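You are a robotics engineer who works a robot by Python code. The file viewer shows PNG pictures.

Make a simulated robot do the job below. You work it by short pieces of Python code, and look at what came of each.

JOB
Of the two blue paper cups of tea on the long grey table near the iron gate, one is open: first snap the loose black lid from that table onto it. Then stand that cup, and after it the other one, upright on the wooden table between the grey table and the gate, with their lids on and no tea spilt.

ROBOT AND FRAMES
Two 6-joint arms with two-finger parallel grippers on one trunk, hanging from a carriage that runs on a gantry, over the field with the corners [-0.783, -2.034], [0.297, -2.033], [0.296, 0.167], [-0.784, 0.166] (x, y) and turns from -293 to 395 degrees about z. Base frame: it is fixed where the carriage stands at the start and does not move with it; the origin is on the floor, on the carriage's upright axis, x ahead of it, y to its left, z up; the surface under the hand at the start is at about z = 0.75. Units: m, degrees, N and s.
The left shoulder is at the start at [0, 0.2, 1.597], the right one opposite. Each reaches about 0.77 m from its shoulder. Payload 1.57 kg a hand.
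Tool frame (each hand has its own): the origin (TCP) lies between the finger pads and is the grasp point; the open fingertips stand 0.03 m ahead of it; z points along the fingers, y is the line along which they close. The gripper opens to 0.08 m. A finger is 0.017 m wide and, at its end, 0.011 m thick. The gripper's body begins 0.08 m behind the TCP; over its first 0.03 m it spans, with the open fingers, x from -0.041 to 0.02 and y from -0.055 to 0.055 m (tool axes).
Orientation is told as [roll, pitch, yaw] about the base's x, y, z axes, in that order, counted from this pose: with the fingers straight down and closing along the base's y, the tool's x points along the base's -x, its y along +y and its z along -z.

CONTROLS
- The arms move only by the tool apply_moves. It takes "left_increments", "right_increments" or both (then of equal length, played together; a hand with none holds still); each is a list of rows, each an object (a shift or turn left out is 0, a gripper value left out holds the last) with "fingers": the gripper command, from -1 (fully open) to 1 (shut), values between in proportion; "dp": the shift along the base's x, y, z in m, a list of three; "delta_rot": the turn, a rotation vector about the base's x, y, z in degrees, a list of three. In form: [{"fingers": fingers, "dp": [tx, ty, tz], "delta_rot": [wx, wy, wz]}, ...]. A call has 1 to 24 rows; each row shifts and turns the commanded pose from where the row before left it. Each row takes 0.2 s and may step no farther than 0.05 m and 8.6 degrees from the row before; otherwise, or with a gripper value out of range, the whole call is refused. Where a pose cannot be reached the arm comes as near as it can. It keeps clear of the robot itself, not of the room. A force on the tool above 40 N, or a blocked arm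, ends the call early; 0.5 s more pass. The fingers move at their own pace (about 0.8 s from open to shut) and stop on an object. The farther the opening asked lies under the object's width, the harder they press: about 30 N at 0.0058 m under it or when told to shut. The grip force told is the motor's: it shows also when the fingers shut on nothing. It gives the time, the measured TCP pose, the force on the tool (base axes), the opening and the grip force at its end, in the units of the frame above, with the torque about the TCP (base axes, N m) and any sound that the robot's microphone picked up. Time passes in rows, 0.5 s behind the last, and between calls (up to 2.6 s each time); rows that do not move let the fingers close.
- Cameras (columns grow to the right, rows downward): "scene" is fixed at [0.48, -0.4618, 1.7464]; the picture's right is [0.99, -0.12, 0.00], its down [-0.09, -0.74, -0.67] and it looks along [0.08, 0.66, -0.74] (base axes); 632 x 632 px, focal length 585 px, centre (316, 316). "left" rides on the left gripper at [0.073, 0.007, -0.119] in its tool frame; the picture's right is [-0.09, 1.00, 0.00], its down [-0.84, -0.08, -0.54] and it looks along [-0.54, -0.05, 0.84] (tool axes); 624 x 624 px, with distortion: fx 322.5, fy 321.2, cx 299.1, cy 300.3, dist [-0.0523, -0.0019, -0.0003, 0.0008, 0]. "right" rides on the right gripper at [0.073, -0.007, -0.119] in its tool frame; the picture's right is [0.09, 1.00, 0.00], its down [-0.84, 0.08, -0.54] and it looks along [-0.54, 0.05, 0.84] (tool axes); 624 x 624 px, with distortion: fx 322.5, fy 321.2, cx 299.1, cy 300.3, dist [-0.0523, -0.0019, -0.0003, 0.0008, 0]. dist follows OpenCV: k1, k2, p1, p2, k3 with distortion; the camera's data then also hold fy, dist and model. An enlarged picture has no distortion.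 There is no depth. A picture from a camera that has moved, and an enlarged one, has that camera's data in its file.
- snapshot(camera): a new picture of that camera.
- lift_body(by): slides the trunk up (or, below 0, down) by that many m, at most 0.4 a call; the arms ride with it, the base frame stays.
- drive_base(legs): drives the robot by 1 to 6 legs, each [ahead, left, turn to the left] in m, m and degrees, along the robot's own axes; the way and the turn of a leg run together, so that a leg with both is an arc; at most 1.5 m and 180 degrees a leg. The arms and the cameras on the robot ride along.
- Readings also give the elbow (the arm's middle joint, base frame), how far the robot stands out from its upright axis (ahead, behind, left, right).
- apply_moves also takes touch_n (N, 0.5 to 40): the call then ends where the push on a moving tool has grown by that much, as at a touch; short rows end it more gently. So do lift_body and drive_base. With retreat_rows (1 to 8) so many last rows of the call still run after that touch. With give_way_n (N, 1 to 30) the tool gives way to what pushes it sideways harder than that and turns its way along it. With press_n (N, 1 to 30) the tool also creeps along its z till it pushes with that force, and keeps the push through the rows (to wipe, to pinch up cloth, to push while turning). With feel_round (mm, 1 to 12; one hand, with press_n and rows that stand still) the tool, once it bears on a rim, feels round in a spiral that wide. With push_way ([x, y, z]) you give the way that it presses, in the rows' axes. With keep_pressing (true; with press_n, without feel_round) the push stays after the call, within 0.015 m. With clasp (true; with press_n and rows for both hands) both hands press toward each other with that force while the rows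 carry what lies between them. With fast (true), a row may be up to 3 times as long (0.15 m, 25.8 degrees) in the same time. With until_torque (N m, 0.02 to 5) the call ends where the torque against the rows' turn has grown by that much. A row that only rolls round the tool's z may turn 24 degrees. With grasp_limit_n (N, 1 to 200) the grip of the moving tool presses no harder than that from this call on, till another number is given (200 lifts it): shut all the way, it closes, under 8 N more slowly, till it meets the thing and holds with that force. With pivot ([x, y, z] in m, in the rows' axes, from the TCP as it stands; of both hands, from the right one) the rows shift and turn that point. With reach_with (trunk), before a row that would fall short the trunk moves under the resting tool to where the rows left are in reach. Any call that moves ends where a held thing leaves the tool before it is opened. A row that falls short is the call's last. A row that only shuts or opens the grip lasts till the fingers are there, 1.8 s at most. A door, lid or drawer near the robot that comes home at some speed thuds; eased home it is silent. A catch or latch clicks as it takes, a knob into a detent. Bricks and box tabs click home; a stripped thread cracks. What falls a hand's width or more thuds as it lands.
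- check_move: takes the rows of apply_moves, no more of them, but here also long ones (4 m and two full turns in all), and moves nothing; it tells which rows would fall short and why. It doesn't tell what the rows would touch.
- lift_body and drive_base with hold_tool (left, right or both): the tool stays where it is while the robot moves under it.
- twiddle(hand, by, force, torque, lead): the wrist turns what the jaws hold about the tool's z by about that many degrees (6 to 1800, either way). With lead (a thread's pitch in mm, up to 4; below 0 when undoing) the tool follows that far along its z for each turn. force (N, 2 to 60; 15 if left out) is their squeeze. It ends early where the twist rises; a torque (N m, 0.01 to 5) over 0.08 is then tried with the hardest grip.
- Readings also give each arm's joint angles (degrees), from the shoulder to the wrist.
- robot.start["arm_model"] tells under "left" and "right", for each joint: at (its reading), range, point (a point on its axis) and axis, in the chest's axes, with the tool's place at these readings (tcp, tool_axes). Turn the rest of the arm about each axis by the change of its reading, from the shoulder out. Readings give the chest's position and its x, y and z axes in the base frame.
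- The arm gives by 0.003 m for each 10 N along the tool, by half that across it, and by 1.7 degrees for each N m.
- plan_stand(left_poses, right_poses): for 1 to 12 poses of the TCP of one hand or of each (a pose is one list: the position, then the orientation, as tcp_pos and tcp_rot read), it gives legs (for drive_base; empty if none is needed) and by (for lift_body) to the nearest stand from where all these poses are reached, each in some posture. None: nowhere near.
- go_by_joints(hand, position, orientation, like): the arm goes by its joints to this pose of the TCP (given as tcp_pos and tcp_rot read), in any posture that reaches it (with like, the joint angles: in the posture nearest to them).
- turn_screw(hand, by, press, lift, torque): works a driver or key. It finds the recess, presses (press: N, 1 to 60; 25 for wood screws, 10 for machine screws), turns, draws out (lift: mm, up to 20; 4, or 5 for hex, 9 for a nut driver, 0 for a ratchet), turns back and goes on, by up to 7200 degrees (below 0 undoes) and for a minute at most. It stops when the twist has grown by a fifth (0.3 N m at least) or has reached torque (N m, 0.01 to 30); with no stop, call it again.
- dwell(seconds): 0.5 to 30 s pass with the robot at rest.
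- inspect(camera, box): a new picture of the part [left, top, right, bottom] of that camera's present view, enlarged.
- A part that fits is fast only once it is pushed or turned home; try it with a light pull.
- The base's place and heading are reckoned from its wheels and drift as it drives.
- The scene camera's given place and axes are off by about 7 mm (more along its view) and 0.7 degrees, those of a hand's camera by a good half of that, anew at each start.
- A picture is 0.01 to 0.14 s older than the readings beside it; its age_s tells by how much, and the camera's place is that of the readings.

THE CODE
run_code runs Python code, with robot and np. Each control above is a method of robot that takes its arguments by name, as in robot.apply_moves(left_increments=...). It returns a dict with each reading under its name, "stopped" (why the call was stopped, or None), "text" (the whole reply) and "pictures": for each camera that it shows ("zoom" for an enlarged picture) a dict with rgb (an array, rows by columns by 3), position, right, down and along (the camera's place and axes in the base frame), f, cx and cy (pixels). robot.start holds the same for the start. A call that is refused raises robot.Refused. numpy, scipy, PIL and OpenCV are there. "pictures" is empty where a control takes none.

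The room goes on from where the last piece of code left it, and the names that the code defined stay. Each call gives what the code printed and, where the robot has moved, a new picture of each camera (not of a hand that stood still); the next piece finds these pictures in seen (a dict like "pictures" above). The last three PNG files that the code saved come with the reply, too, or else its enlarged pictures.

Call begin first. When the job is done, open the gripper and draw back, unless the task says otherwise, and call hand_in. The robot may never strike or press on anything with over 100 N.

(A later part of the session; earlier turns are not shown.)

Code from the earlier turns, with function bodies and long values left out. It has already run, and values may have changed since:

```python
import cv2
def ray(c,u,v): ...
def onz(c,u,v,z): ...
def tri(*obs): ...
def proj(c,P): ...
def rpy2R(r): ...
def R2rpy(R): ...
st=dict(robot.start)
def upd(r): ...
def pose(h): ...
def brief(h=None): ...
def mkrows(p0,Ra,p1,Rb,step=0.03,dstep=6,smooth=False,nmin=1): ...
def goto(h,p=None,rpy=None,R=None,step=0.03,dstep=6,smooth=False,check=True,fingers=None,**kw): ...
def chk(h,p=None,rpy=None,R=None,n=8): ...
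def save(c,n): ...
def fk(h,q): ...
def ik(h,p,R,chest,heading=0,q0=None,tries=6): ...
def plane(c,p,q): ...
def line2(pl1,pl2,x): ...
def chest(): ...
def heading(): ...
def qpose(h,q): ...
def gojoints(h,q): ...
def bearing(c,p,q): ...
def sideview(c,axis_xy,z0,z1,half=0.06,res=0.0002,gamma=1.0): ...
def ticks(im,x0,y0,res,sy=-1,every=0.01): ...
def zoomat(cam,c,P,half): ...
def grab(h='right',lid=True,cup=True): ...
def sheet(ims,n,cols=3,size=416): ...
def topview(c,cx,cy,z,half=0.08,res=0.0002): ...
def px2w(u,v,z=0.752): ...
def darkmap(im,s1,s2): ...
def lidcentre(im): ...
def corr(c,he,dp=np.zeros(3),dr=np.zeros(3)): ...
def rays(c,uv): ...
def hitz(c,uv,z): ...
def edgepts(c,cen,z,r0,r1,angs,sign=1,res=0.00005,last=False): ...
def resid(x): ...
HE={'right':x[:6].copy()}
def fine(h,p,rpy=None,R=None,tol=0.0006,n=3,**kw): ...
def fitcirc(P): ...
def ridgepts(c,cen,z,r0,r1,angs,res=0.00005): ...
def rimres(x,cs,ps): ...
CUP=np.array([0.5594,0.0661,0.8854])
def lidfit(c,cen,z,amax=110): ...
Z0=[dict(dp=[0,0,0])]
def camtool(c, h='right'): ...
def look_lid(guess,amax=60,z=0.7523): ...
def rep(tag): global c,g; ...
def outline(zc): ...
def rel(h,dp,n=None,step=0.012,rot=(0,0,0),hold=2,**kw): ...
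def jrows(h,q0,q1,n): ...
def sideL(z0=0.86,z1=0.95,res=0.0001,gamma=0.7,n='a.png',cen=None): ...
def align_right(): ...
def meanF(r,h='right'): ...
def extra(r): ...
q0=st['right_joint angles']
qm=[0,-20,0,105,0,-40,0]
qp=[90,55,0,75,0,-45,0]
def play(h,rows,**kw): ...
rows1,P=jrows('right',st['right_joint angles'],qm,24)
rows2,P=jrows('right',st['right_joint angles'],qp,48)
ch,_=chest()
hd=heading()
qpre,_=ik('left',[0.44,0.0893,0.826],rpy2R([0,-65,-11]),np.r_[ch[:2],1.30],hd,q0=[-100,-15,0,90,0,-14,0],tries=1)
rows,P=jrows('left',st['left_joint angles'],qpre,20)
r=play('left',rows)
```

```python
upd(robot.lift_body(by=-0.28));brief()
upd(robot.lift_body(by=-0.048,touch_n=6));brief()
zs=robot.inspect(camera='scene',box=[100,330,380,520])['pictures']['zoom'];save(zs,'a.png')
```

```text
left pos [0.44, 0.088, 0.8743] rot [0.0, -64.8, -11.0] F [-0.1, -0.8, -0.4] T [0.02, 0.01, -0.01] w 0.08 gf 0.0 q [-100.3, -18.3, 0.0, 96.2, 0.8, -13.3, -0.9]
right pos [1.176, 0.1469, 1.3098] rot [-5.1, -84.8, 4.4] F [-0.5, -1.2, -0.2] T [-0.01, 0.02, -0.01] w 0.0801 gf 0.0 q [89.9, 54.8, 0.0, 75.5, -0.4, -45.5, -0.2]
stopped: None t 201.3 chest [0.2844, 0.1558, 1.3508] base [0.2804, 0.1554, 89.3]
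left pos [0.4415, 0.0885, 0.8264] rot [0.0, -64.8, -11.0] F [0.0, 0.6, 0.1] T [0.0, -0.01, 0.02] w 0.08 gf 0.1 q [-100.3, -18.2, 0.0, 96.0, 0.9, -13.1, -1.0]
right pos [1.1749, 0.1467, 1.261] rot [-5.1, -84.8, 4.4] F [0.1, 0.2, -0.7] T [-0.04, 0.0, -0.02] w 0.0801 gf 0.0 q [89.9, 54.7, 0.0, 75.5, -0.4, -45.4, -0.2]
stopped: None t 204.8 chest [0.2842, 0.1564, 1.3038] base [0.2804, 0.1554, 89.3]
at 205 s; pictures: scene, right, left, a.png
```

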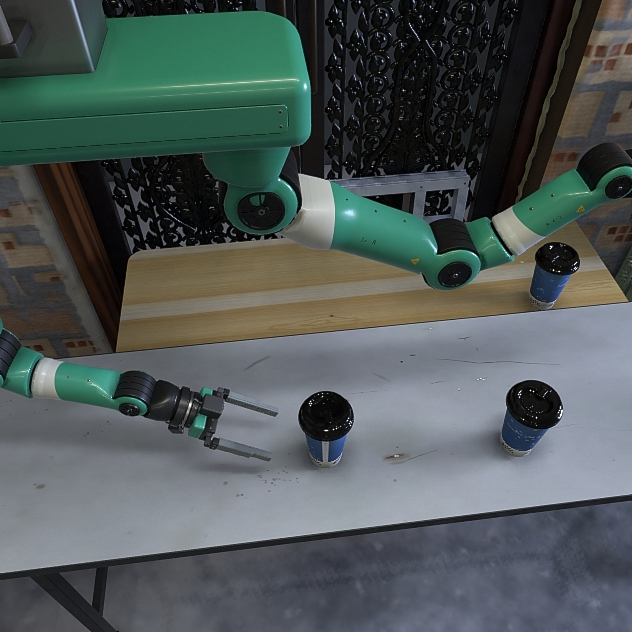

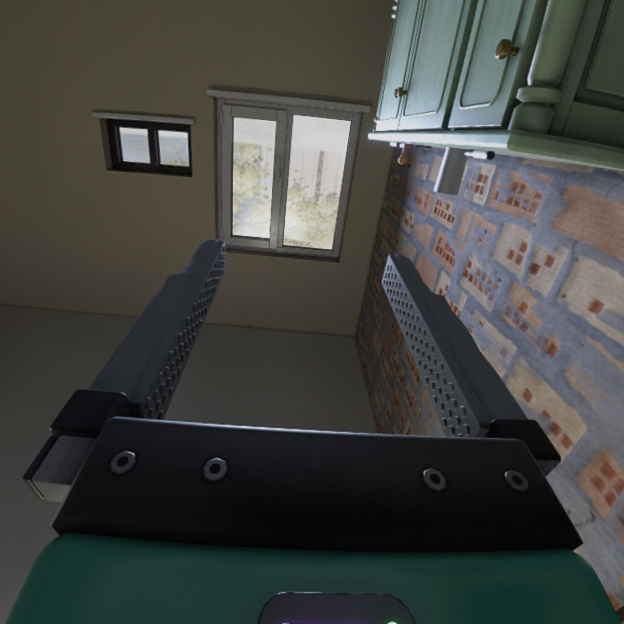

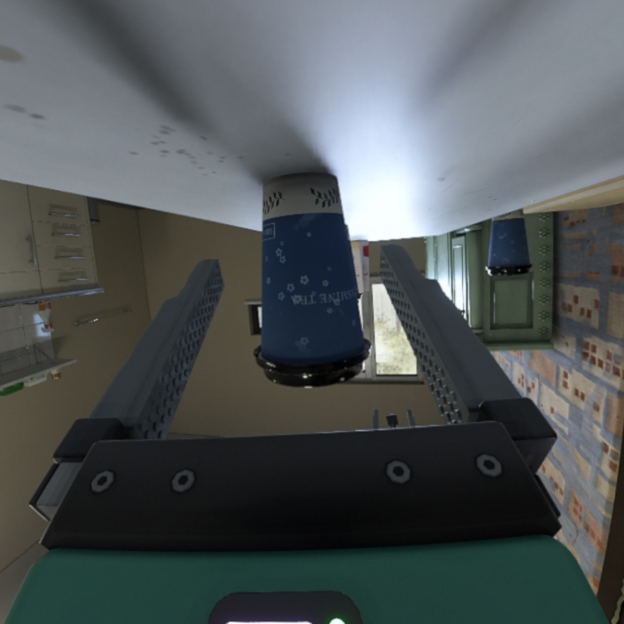

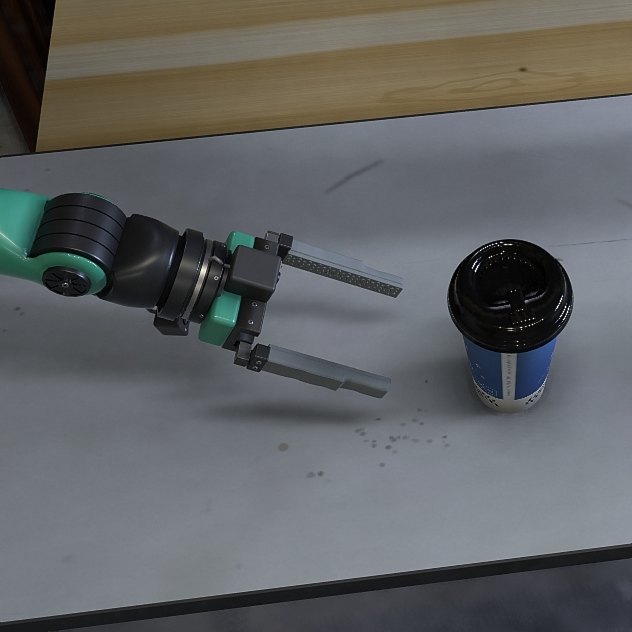

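```python
u1=np.array([np.cos(np.radians(-11)),np.sin(np.radians(-11)),0]);n1=np.array([-u1[1],u1[0],0])
pm=np.array([0.4406,0.0885,0.8264])
print('along',(CUP-pm)@u1,'lateral',(CUP-pm)@n1)
r=rel('left',u1*0.075+n1*((CUP-pm)@n1),step=0.008,touch_n=3);brief('left')
def sideH(h,cen,z0=0.74,z1=0.92,res=0.0002,n='a.png'):
    c0=robot.snapshot(camera=h)['pictures'][h]
    zl=zoomat(h,c0,np.r_[cen[:2],0.825],0.09)
    if h in HE: zl=corr(zl,HE[h])
    im=sideview(zl,cen[:2],z0,z1,half=0.07,res=res,gamma=0.7)
    ticks(im,-0.07,z1,res).save(n);return zl
zl=sideH('left',CUP)
zs=robot.inspect(camera='scene',box=[240,365,365,490])['pictures']['zoom'];save(zs,'b.png')
```

```text
along 0.12089143089001711 lateral 0.0006796597415058628
left pos [0.5152, 0.0749, 0.827] rot [0.0, -64.8, -11.0] F [0.5, -0.5, 0.1] T [0.04, 0.0, 0.0] w 0.08 gf 0.1 q [-100.1, -4.4, 0.0, 83.9, 1.2, -14.7, -1.4]
stopped: None t 209.0 chest [0.2843, 0.1564, 1.3038] base [0.2804, 0.1554, 89.3]
at 209 s; pictures: scene, left, a.png, b.png
```

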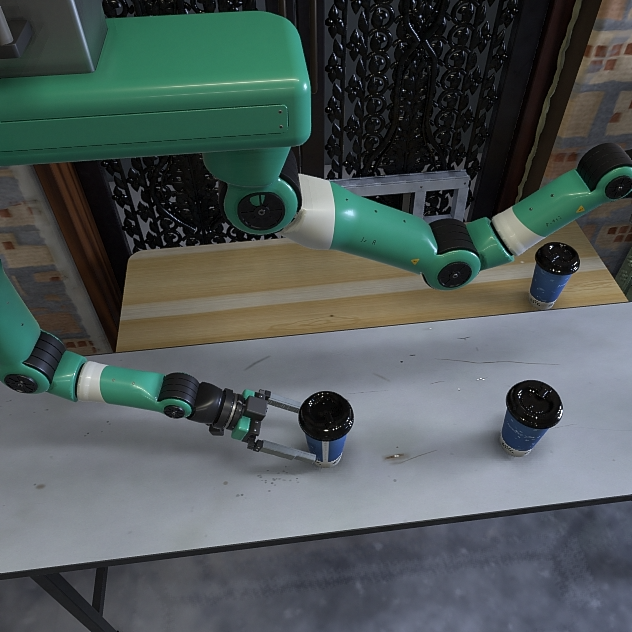

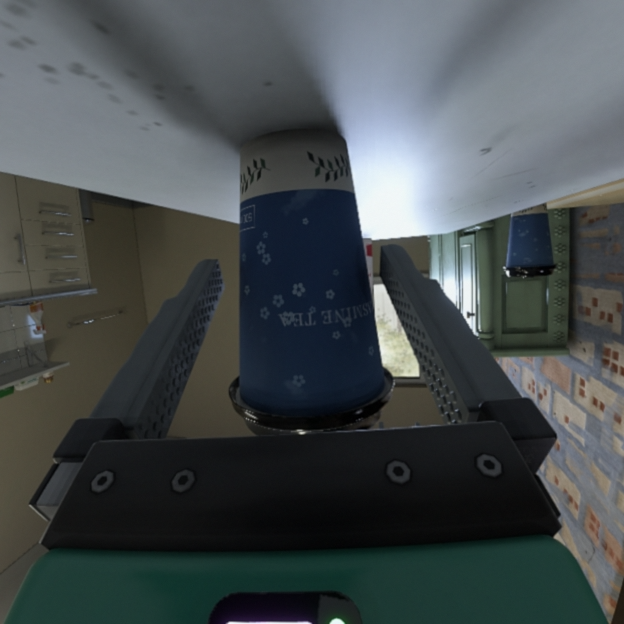

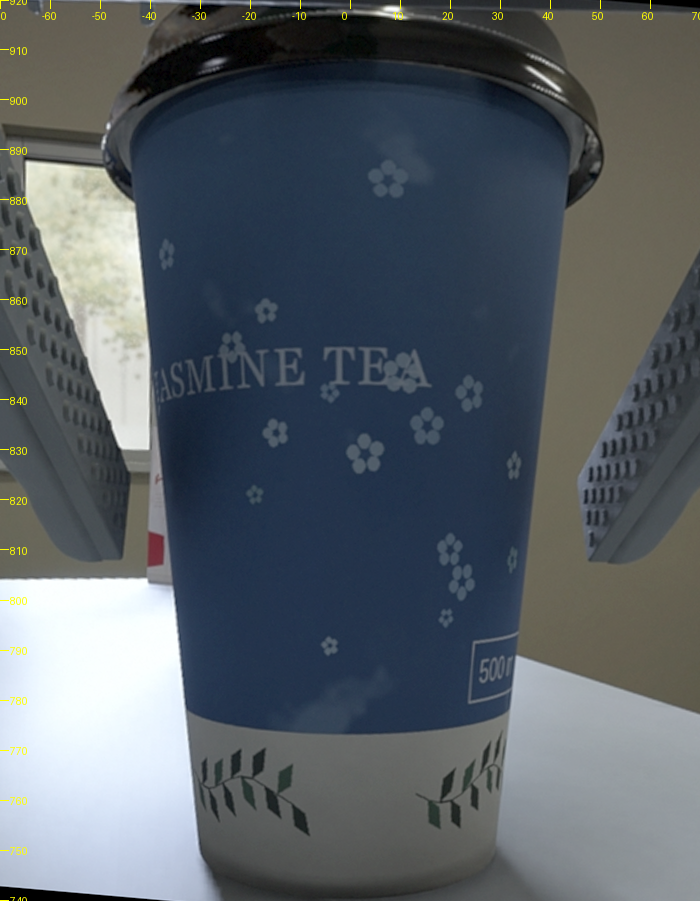

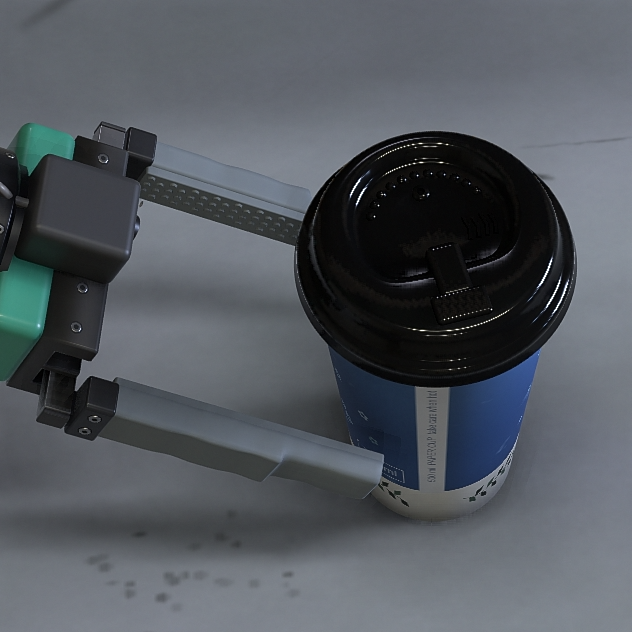

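```python
r=rel('left',u1*0.039,step=0.005,hold=4,touch_n=2.5);brief('left');print(meanF(r,'left'))
zl=sideH('left',CUP)
zs=robot.inspect(camera='scene',box=[240,365,365,490])['pictures']['zoom'];save(zs,'b.png')
```

```text
left pos [0.5514, 0.0683, 0.8269] rot [0.1, -64.8, -11.0] F [-0.3, 0.5, -0.2] T [0.04, 0.0, 0.01] w 0.08 gf 0.1 q [-100.1, 3.2, 0.0, 75.2, 1.6, -13.7, -1.8]
stopped: None t 212.6 chest [0.2842, 0.1564, 1.3038] base [0.2804, 0.1554, 89.3]
[-0.02 -0.17 -0.17]
at 213 s; pictures: scene, left, a.png, b.png
```

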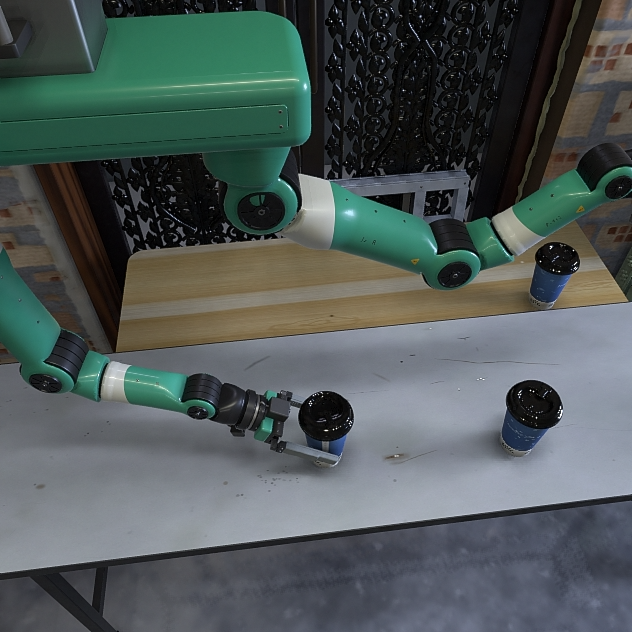

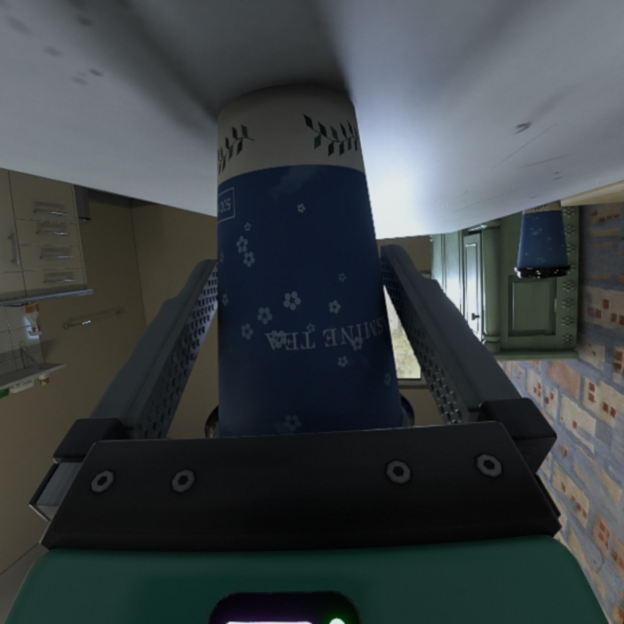

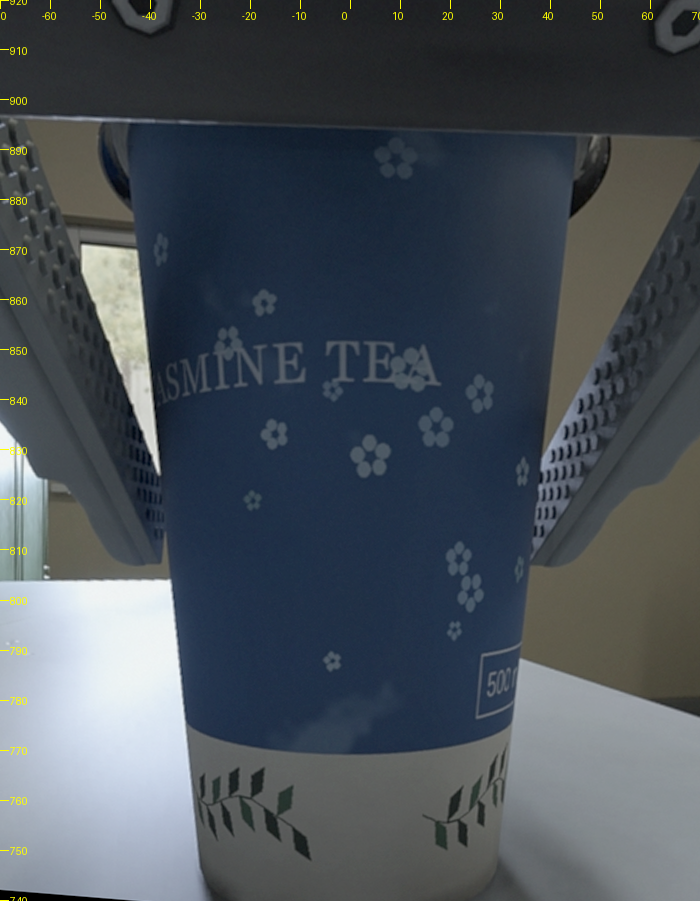

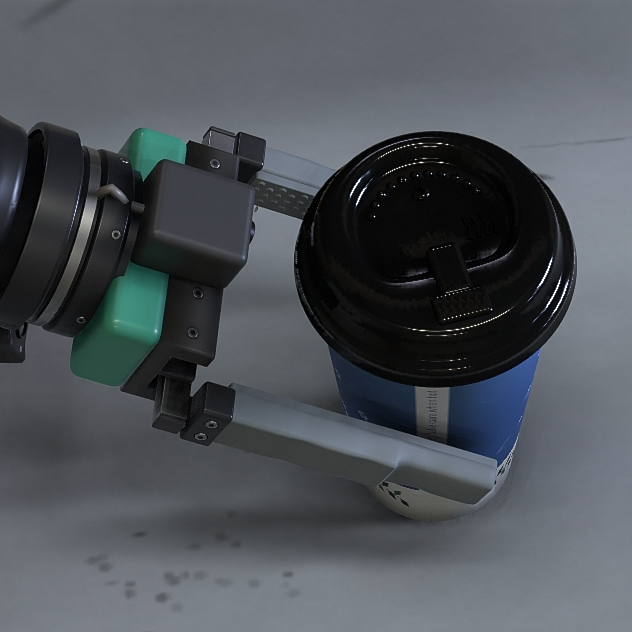

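```python
r=upd(robot.apply_moves(left_increments=[dict(fingers=1)]+Z0*5,grasp_limit_n=6));brief('left');print(meanF(r,'left'),extra(r))
r=upd(robot.apply_moves(left_increments=[dict(fingers=1)]+Z0*4,grasp_limit_n=10));brief('left');print(meanF(r,'left'),extra(r))
HB=[190,70,430,310]
h0=robot.inspect(camera='left',box=HB)['pictures']['zoom']
def shift(a,b,boxes=((230,230,400,400),(150,400,330,600))):
    out=[]
    for x0,y0,x1,y1 in boxes:
        A=a['rgb'].astype(np.float32).mean(2);B=b['rgb'].astype(np.float32).mean(2)
        m=20;y0=max(y0,m);y1=min(y1,A.shape[0]-m)
        res=cv2.matchTemplate(B[y0-m:y1+m,x0-m:x1+m],A[y0:y1,x0:x1],cv2.TM_CCOEFF_NORMED);_,s_,_,l=cv2.minMaxLoc(res);out.append((l[0]-m,l[1]-m,round(s_,2)))
    return out
r=rel('left',[0,0,0.010],step=0.002,hold=5);brief('left');print(meanF(r,'left'),extra(r))
h1=robot.inspect(camera='left',box=HB)['pictures']['zoom'];print(shift(h0,h1))
r=upd(robot.dwell(seconds=3));print(meanF(r,'left'),st['left_ft_torque'],st['left_width'],st['left_grip_force'])
h1=robot.inspect(camera='left',box=HB)['pictures']['zoom'];print(shift(h0,h1))
sheet([h0['rgb'],h1['rgb']],'a.png',2,560)
zs=robot.inspect(camera='scene',box=[240,365,365,490])['pictures']['zoom'];save(zs,'b.png')
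```

```text
left pos [0.5512, 0.0681, 0.8269] rot [0.1, -64.8, -11.0] F [0.3, 0.6, 0.4] T [0.04, 0.02, -0.02] w 0.0728 gf 3.8 q [-100.1, 3.2, 0.0, 75.2, 1.3, -13.6, -1.4]
stopped: None t 214.3 chest [0.2842, 0.1564, 1.3038] base [0.2804, 0.1554, 89.3]
[-0.1   0.47  0.14] []
left pos [0.5513, 0.068, 0.827] rot [0.0, -64.9, -10.9] F [-0.2, 0.1, 0.7] T [-0.01, 0.05, 0.01] w 0.0708 gf 8.3 q [-100.1, 3.2, 0.0, 75.2, 1.5, -13.6, -1.6]
stopped: None t 215.4 chest [0.2842, 0.1564, 1.3038] base [0.2804, 0.1554, 89.3]
[-0.04  0.35 -0.18] []
left pos [0.5521, 0.0685, 0.8358] rot [0.0, -64.8, -10.9] F [0.6, 0.2, -4.2] T [-0.02, 0.03, -0.01] w 0.07 gf 8.1 q [-100.1, 2.4, 0.0, 78.7, 1.2, -16.4, -1.3]
stopped: None t 218.1 chest [0.2841, 0.1565, 1.3038] base [0.2804, 0.1554, 89.3]
[ 0.14  0.1  -4.04] []
[(0, -1, 0.99), (1, -1, 0.98)]
[ 0.05  0.14 -4.2 ] [0.01, 0.0, 0.0] 0.07 7.6
[(0, -1, 0.99), (1, -1, 0.98)]
at 221 s; pictures: scene, left, a.png, b.png
```

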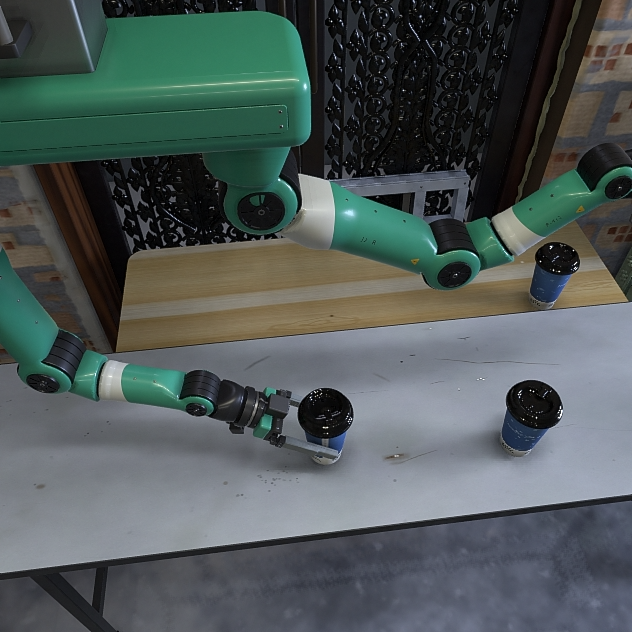

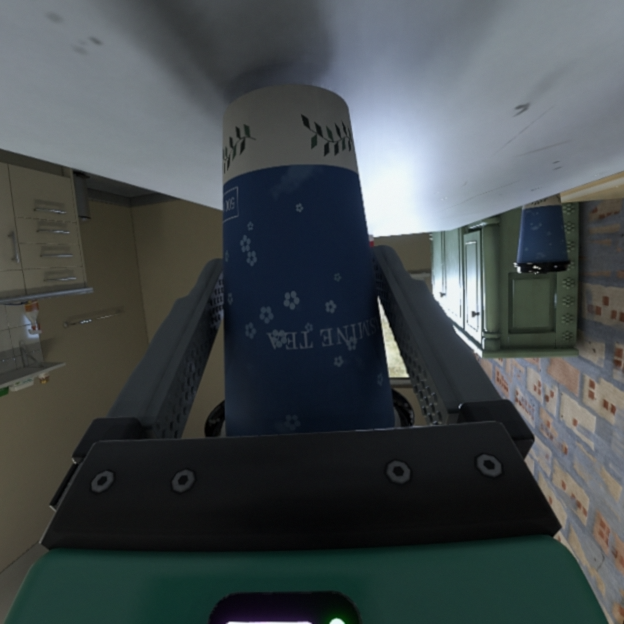

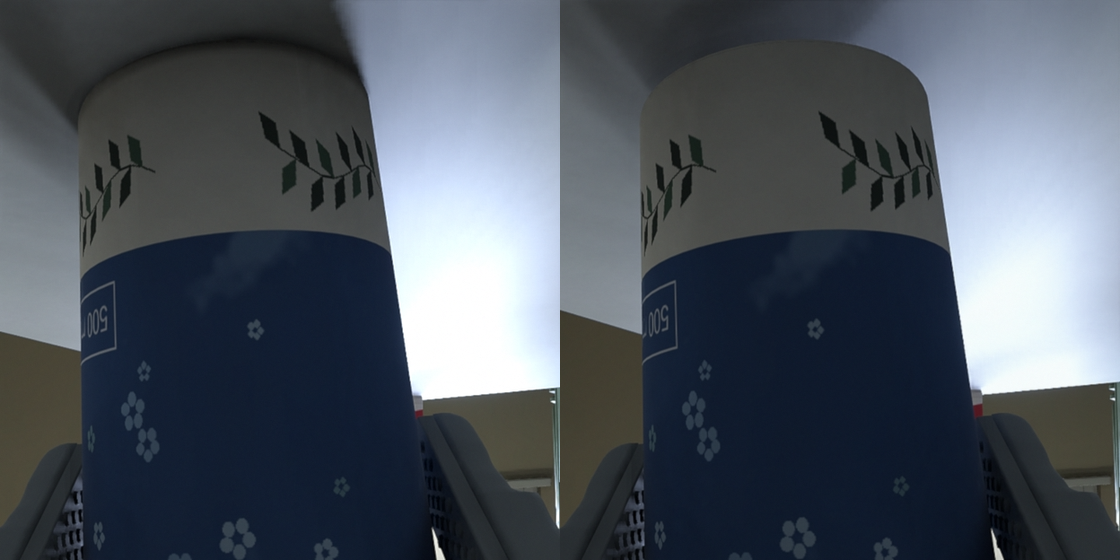

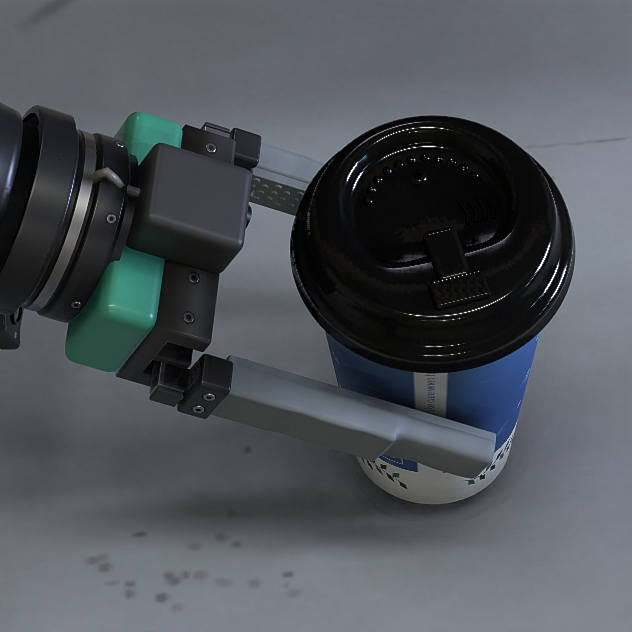

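```python
def arc(h,cen,dang,dr,dz=0,n=22):
    p0,Ra=pose(h);v=p0[:2]-cen;r0=np.linalg.norm(v);a0=np.arctan2(v[1],v[0])
    t=np.linspace(0,1,n+1);s=t**3*(10-15*t+6*t*t)
    P=np.c_[cen[0]+(r0+dr*s)*np.cos(a0+np.radians(dang)*s),cen[1]+(r0+dr*s)*np.sin(a0+np.radians(dang)*s),p0[2]+dz*s]
    return [dict(dp=d.tolist(),delta_rot=[0,0,float(dang*ds)]) for d,ds in zip(np.diff(P,axis=0),np.diff(s))]+Z0*2,P
r=rel('left',[0,0,0.035],step=0.004);brief('left')
SL=np.array([0.084,0.158])
for k in range(2):
    rows,P=arc('left',SL,28.4,0.021)
    t=robot.check_move(left_increments=rows)['text'];print(t,P[-1])
    assert t.startswith('every row')
    r=upd(robot.apply_moves(left_increments=rows));brief('left');print(extra(r))
    h1=robot.inspect(camera='left',box=HB)['pictures']['zoom'];print(shift(h0,h1))
    assert not r['stopped']
```

```text
left pos [0.5526, 0.0681, 0.8706] rot [0.0, -64.8, -10.9] F [-0.3, 1.1, -3.9] T [-0.03, 0.06, 0.03] w 0.07 gf 8.4 q [-100.2, 0.9, 0.0, 89.1, 0.6, -25.3, -0.6]
stopped: None t 224.4 chest [0.2841, 0.1565, 1.3038] base [0.2804, 0.1554, 89.3]
every row is in reach [0.559  0.3081 0.8706]
left pos [0.5598, 0.308, 0.8712] rot [0.1, -64.8, 17.4] F [0.0, -0.4, -4.4] T [-0.02, 0.02, 0.0] w 0.07 gf 7.5 q [-72.0, 5.1, 0.0, 84.0, -0.5, -24.2, 0.5]
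stopped: None t 229.3 chest [0.2841, 0.1564, 1.3038] base [0.2804, 0.1554, 89.3]
[]
[(0, -1, 0.99), (1, -1, 0.95)]
every row is in reach [0.4458 0.5313 0.8712]
left pos [0.4449, 0.5309, 0.8719] rot [-0.3, -64.8, 46.1] F [-0.5, -0.6, -4.3] T [-0.03, 0.02, -0.05] w 0.07 gf 7.9 q [-43.2, 9.4, 0.0, 78.5, 1.3, -23.0, -1.3]
stopped: None t 234.2 chest [0.2842, 0.1563, 1.3038] base [0.2804, 0.1554, 89.3]
[]
[(0, -1, 0.98), (1, -1, 0.92)]
at 234 s; pictures: scene, left, 274_zoom.png, 277_zoom.png
```

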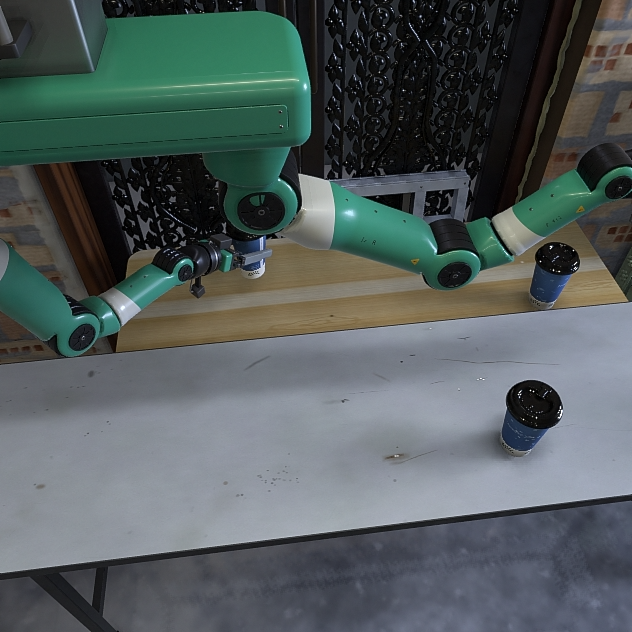

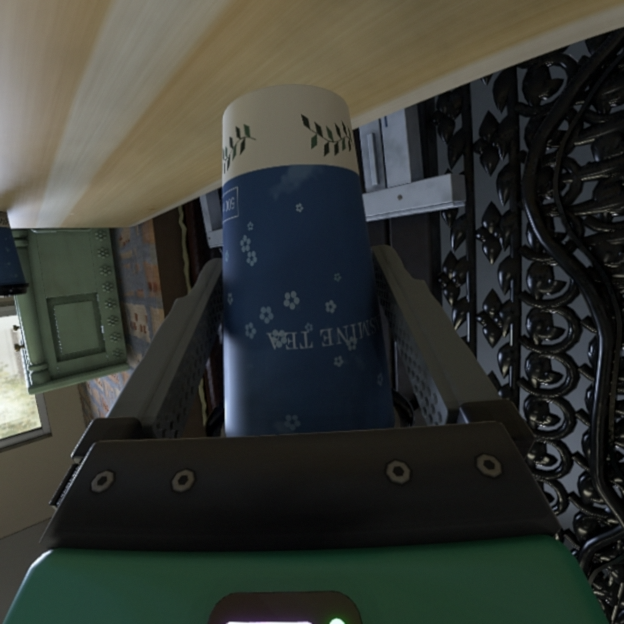

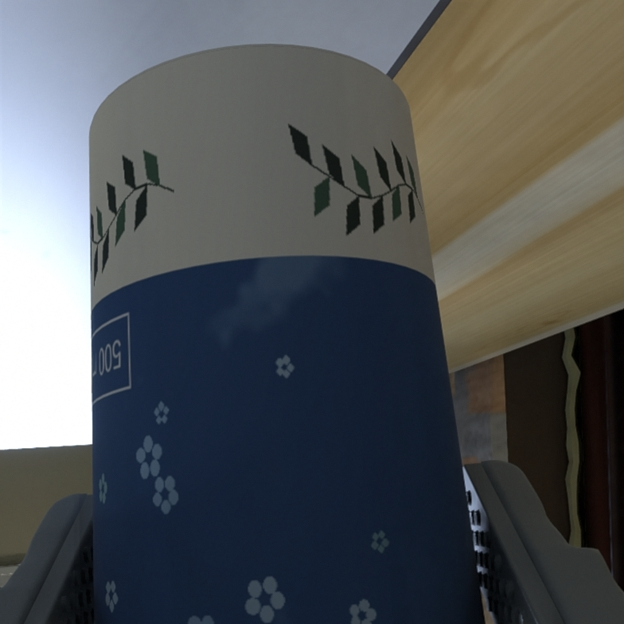

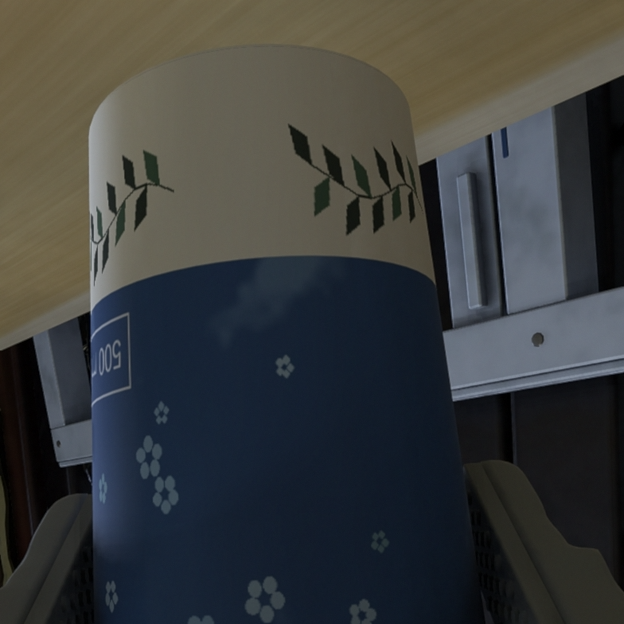

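```python
r=rel('left',[0,0,-0.03],step=0.004,touch_n=2.5);brief('left')
r=upd(robot.apply_moves(left_increments=[dict(dp=[0,0,-0.0013])]*24,touch_n=2.2));brief('left');print(extra(r))
r=upd(robot.dwell(seconds=1));print(meanF(r,'left'),st['left_ft_torque'],st['left_tcp_pos'])
```

```text
left pos [0.446, 0.5317, 0.8414] rot [-0.2, -64.8, 45.8] F [0.0, 0.1, -3.6] T [0.0, 0.03, 0.0] w 0.07 gf 7.8 q [-43.3, 11.0, 0.0, 68.8, 1.8, -14.9, -1.8]
stopped: None t 237.2 chest [0.2842, 0.1563, 1.3038] base [0.2804, 0.1554, 89.3]
left pos [0.4454, 0.5313, 0.81] rot [-0.4, -64.9, 46.0] F [-0.5, 0.1, -5.1] T [-0.02, 0.04, 0.03] w 0.07 gf 7.9 q [-43.3, 14.1, 0.0, 56.0, 4.7, -5.3, -4.7]
stopped: None t 242.4 chest [0.2842, 0.1563, 1.3038] base [0.2804, 0.1554, 89.3]
[]
[-0.15 -0.27 -4.07] [-0.05, 0.03, 0.0] [0.4453, 0.5313, 0.8099]
at 243 s; pictures: scene, left
```

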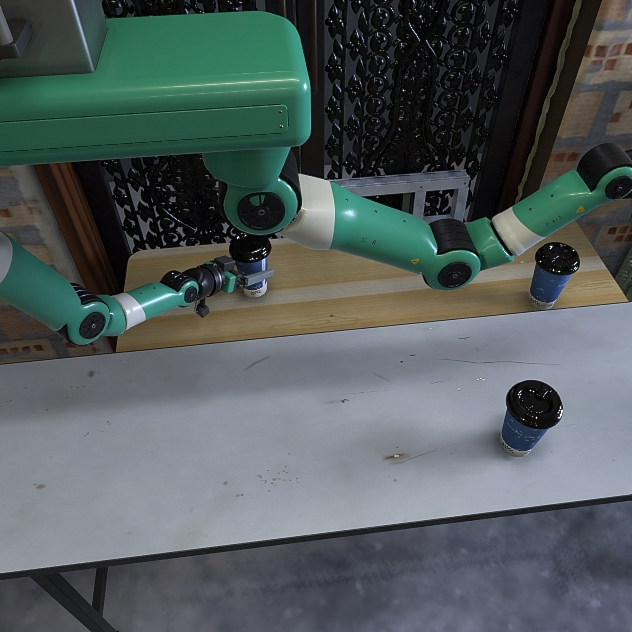

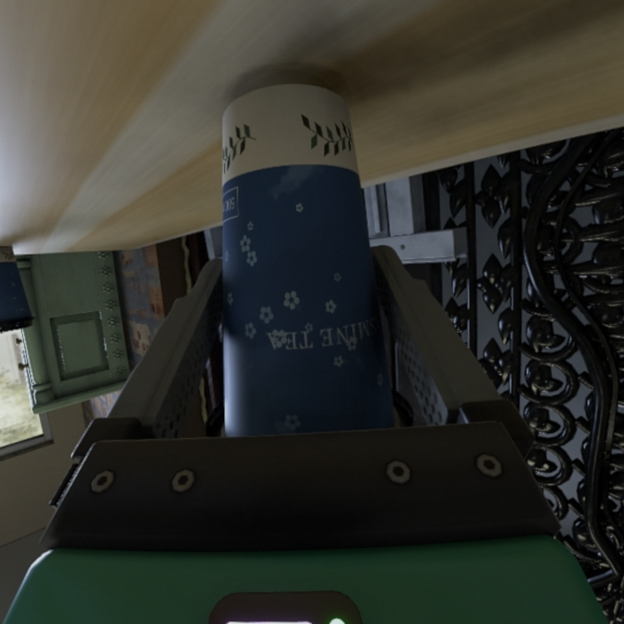

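```python
rows=[dict(dp=[0,0,-0.001])]*12+Z0*2
print(robot.check_move(left_increments=rows)['text'])
r=upd(robot.apply_moves(left_increments=rows,touch_n=2.2));brief('left');print(extra(r))
r=upd(robot.dwell(seconds=1));print(meanF(r,'left'),st['left_ft_torque'],st['left_tcp_pos'])
h1=robot.inspect(camera='left',box=HB)['pictures']['zoom'];print(shift(h0,h1));save(h1,'a.png')
```

```text
every row is in reach
left pos [0.4438, 0.5316, 0.7995] rot [-0.1, -64.8, 45.8] F [0.4, 1.3, -3.4] T [-0.03, 0.02, -0.05] w 0.0701 gf 8.1 q [-43.3, 15.5, 0.0, 51.2, 11.0, -2.0, -11.2]
stopped: stopped in row 13 (left hand): the force on the tool changed by as much as was asked; the commanded pose now lies on the row's line, as far along as the tool got t 246.4 chest [0.2842, 0.1563, 1.3037] base [0.2804, 0.1554, 89.3]
["stopped in row 13 (left hand): the force on the tool changed by as much as was asked; the commanded pose now lies on the row's line, as far along as the tool got"]
[ 0.2   0.11 -3.98] [0.0, 0.02, -0.02] [0.4439, 0.5316, 0.7998]
[(0, 0, 0.99), (1, 0, 0.93)]
at 247 s; pictures: scene, left, a.png
```

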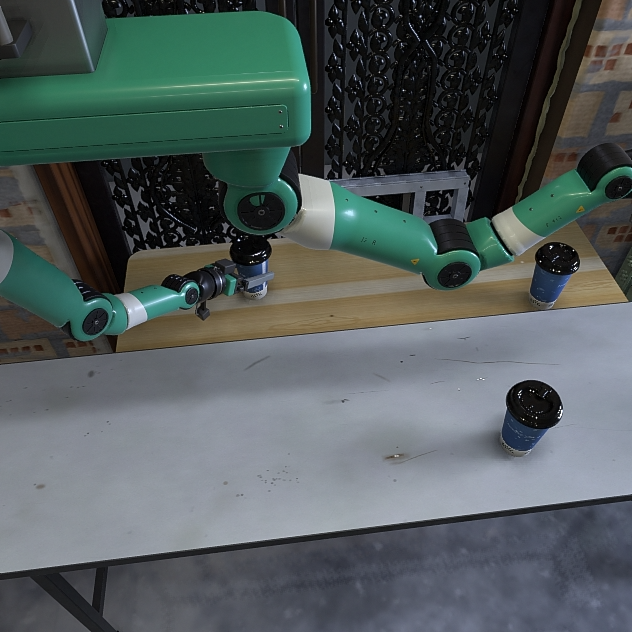

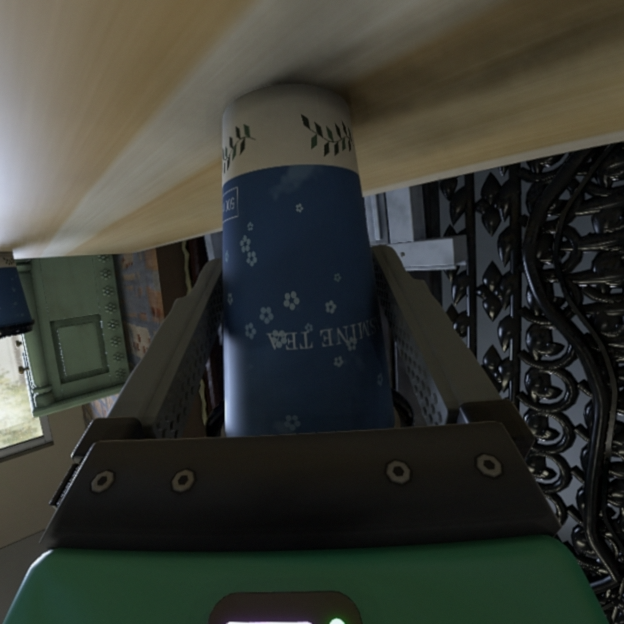

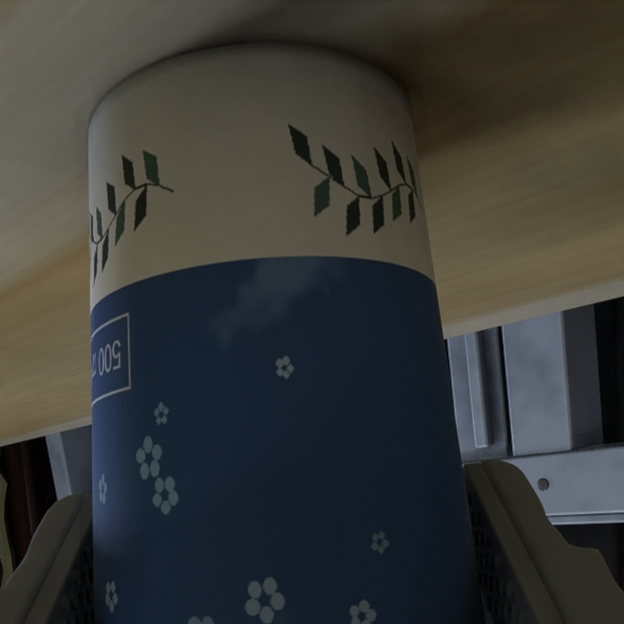

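```python
def settle(h):
    for k in range(8):
        r=upd(robot.apply_moves(**{h+'_increments':[dict(dp=[0,0,-0.0005])]+Z0*5}));F=meanF(r,h);print(k,st[h+'_tcp_pos'],F,st[h+'_ft_torque'])
        if F[2]>-1.3: return True
    return False
def release(h):
    w=st[h+'_width']
    rows=[dict(fingers=1-2*x/0.08) for x in (0.070,0.0735,0.077)]+[dict(fingers=-1)]+Z0*4
    r=upd(robot.apply_moves(**{h+'_increments':rows}));brief(h);print(meanF(r,h),extra(r))
ok=settle('left')
if ok: release('left')
h1=robot.inspect(camera='left',box=HB)['pictures']['zoom'];print(shift(h0,h1))
```

```text
0 [0.4439, 0.5315, 0.7995] [ 0.23 -0.4  -2.34] [0.01, 0.03, -0.01]
1 [0.4439, 0.5314, 0.7995] [-0.06 -0.12 -1.45] [0.03, 0.04, 0.0]
2 [0.4439, 0.5315, 0.7994] [-0.54 -1.01  2.48] [0.02, 0.05, 0.02]
left pos [0.4439, 0.5314, 0.799] rot [-0.3, -65.0, 46.1] F [-0.2, 1.1, 0.3] T [-0.04, 0.02, -0.01] w 0.0798 gf 0.0 q [-43.4, 15.5, 0.0, 50.9, 12.2, -1.6, -12.2]
stopped: None t 254.2 chest [0.2842, 0.1564, 1.3038] base [0.2804, 0.1554, 89.3]
[ 0.04 -0.02 -0.85] []
[(2, 2, 0.97), (-7, 4, 0.83)]
at 254 s; pictures: scene, left, 292_zoom.png
```

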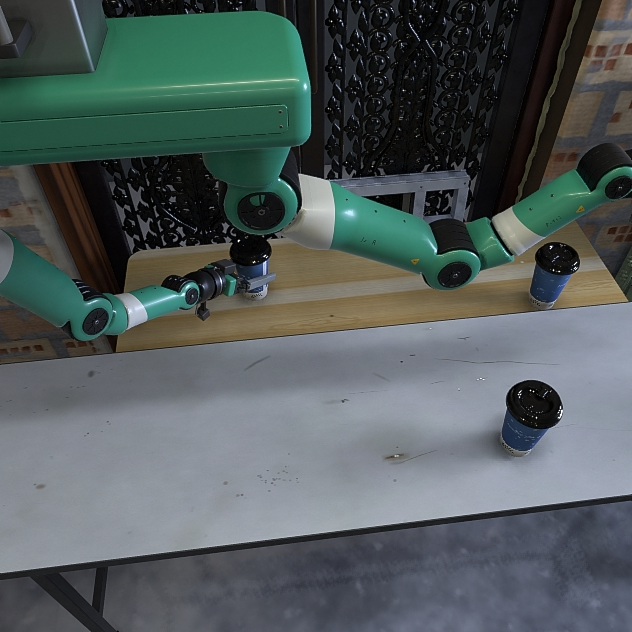

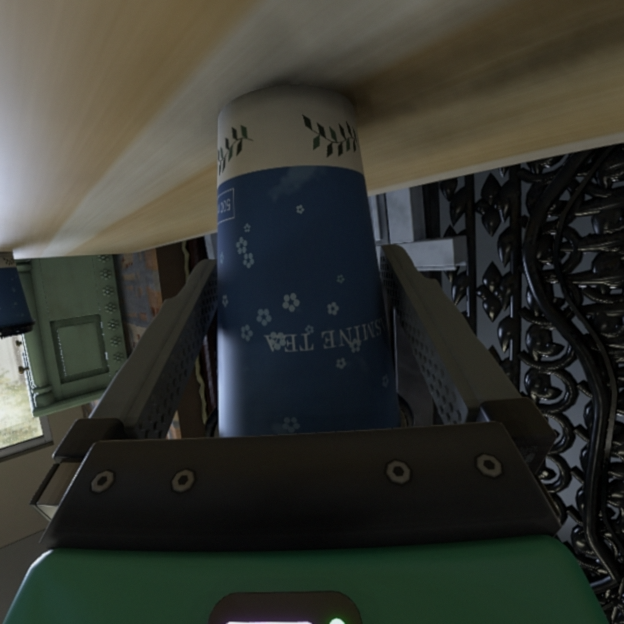

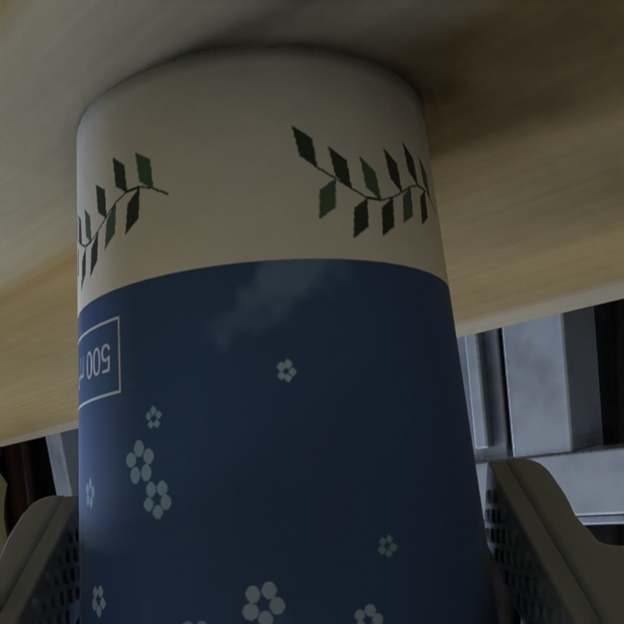

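```python
p,R=pose('left');CUP1=p+np.array([np.cos(np.radians(46)),np.sin(np.radians(46)),0])*0.008
d=-R[:,2]*0.115;print(d,robot.check_move(left_increments=[dict(dp=(d/8).tolist())]*8)['text'])
r=rel('left',d,step=0.009,touch_n=3);brief('left')
r=rel('left',[0,0,0.035],step=0.008);brief('left')
c0=robot.snapshot(camera='left')['pictures']['left'];zl=zoomat('left',c0,np.r_[CUP1[:2],0.80],0.10)
ticks(sideview(zl,CUP1[:2],0.70,0.89,half=0.07,res=0.0002,gamma=0.6),-0.07,0.89,0.0002).save('a.png')
```

```text
[-0.0727 -0.0747  0.0486] every row is in reach
left pos [0.3716, 0.4575, 0.8472] rot [-0.3, -64.8, 46.0] F [-0.3, 0.2, 0.8] T [0.04, 0.01, -0.01] w 0.0798 gf 0.2 q [-43.1, -9.9, 0.0, 94.4, 1.7, -19.8, -1.7]
stopped: None t 260.1 chest [0.2842, 0.1564, 1.3038] base [0.2804, 0.1554, 89.3]
left pos [0.3717, 0.4568, 0.8832] rot [-0.3, -64.8, 46.0] F [0.8, -0.5, 0.7] T [0.01, -0.01, -0.04] w 0.0798 gf 0.1 q [-43.1, -10.9, 0.0, 103.9, 1.3, -28.2, -1.3]
stopped: None t 262.0 chest [0.2842, 0.1564, 1.3038] base [0.2804, 0.1554, 89.3]
at 262 s; pictures: scene, left, a.png
```

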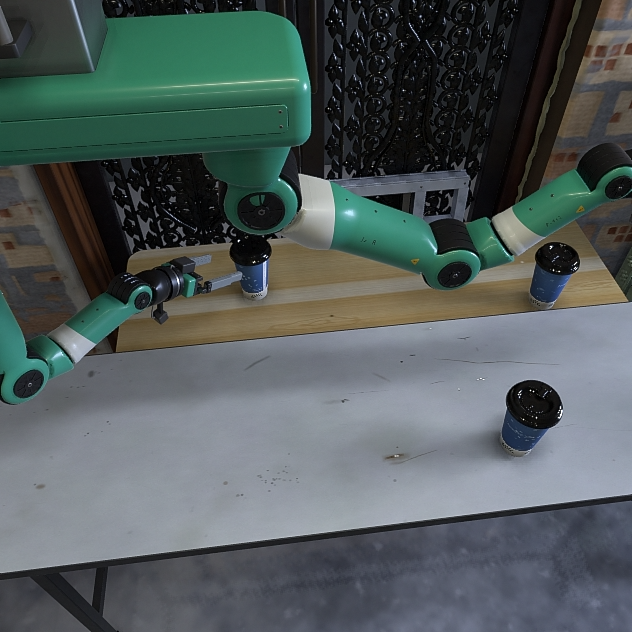

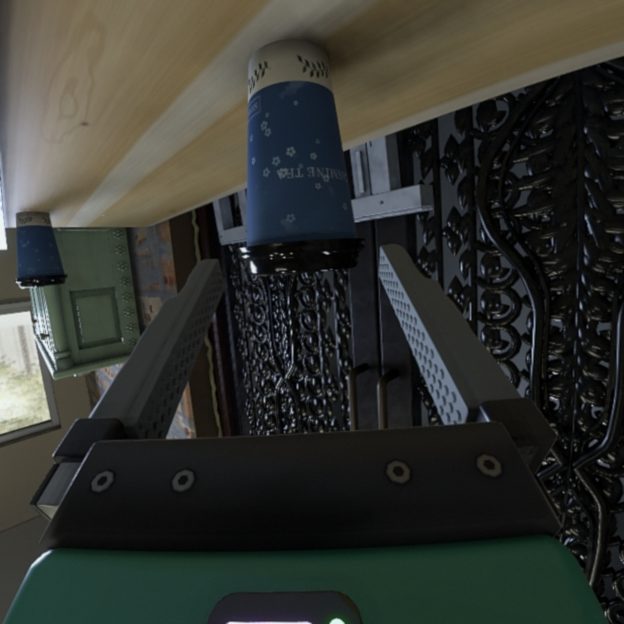

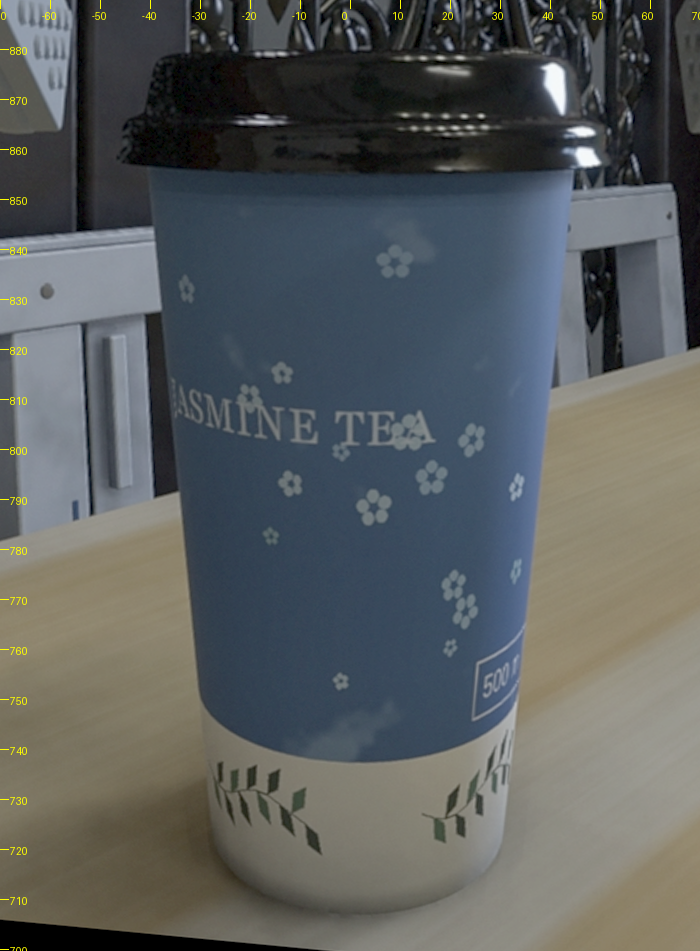

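```python
r=rel('left',[-0.012,-0.012,0.05],step=0.012)
upd(robot.lift_body(by=0.15));brief('left')
rows,P=jrows('left',st['left_joint angles'],[-5,-10,0,122,0,-45,0],16);print(np.array([p for p,_ in P])[::4]);r=play('left',rows);brief('left')
ch,_=chest();hd=heading()
CUP2=np.array([0.915,0.043,0.885]);yaw2=-13.5
u2=np.array([np.cos(np.radians(yaw2)),np.sin(np.radians(yaw2)),0]);n2=np.array([-u2[1],u2[0],0])
ppre=np.r_[(CUP2-u2*0.125)[:2],0.826]
for p in (ppre,np.r_[(CUP2-u2*0.007)[:2],0.826]):
    q,cst=ik('right',p,rpy2R([0,-65,yaw2]),np.r_[ch[:2],1.285],hd,q0=[100,-15,0,90,0,-14,0],tries=1);print(p,q,cst)
qpre,_=ik('right',ppre,rpy2R([0,-65,yaw2]),np.r_[ch[:2],1.285],hd,q0=[100,-15,0,90,0,-14,0],tries=1)
rows,P=jrows('right',st['right_joint angles'],qpre,24);print(np.array([p for p,_ in P])[::3]);t=robot.check_move(right_increments=rows)['text'];print(t)
assert t.startswith('every row') and min(p[2] for p,_ in P)>0.97
r=play('right',rows);brief('right')
```

```text
left pos [0.3603, 0.4454, 1.0827] rot [-0.3, -64.8, 46.0] F [-0.3, 0.9, 0.4] T [0.02, 0.01, -0.01] w 0.0798 gf 0.1 q [-42.9, -14.0, 0.0, 119.2, 1.2, -40.3, -1.2]
stopped: None t 266.4 chest [0.2841, 0.1554, 1.4513] base [0.2804, 0.1554, 89.3]
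[[0.3609 0.4445 1.0833]
 [0.3334 0.4725 1.088 ]
 [0.2556 0.5285 1.0997]
 [0.1651 0.5648 1.1114]
 [0.1251 0.5733 1.1163]]
left pos [0.1244, 0.5732, 1.1155] rot [0.5, -66.8, 84.1] F [0.6, 0.1, -0.5] T [0.0, 0.0, -0.02] w 0.0798 gf 0.0 q [-5.0, -9.9, 0.0, 122.0, -0.2, -45.4, 0.0]
stopped: None t 270.3 chest [0.2841, 0.1554, 1.4513] base [0.2804, 0.1554, 89.3]
[0.7935 0.0722 0.826 ] [106.2462 -26.9635   0.     105.6628  12.4532 -14.0613 -13.4884] 5.0922793054011055e-21
[0.9082 0.0446 0.826 ] [104.5786  -5.4684   0.      89.1032   4.657  -18.7086  -5.1034] 8.609306720193522e-24
[[1.1754 0.147  1.4111]
 [1.1709 0.1409 1.3868]
 [1.1521 0.1241 1.3198]
 [1.1087 0.1015 1.2272]
 [1.0375 0.0813 1.1335]
 [0.9505 0.07   1.0606]
 [0.8691 0.068  1.0169]
 [0.8132 0.0706 0.9974]
 [0.7935 0.0722 0.9923]]
every row is in reach
right pos [0.7927, 0.0733, 0.9927] rot [0.3, -65.2, -13.7] F [-0.6, 0.1, -1.1] T [0.0, -0.01, 0.0] w 0.0801 gf 0.1 q [106.5, -27.0, 0.0, 105.7, 14.3, -14.0, -15.3]
stopped: None t 275.4 chest [0.2841, 0.1554, 1.4513] base [0.2804, 0.1554, 89.3]
at 275 s; pictures: scene, right, left
```

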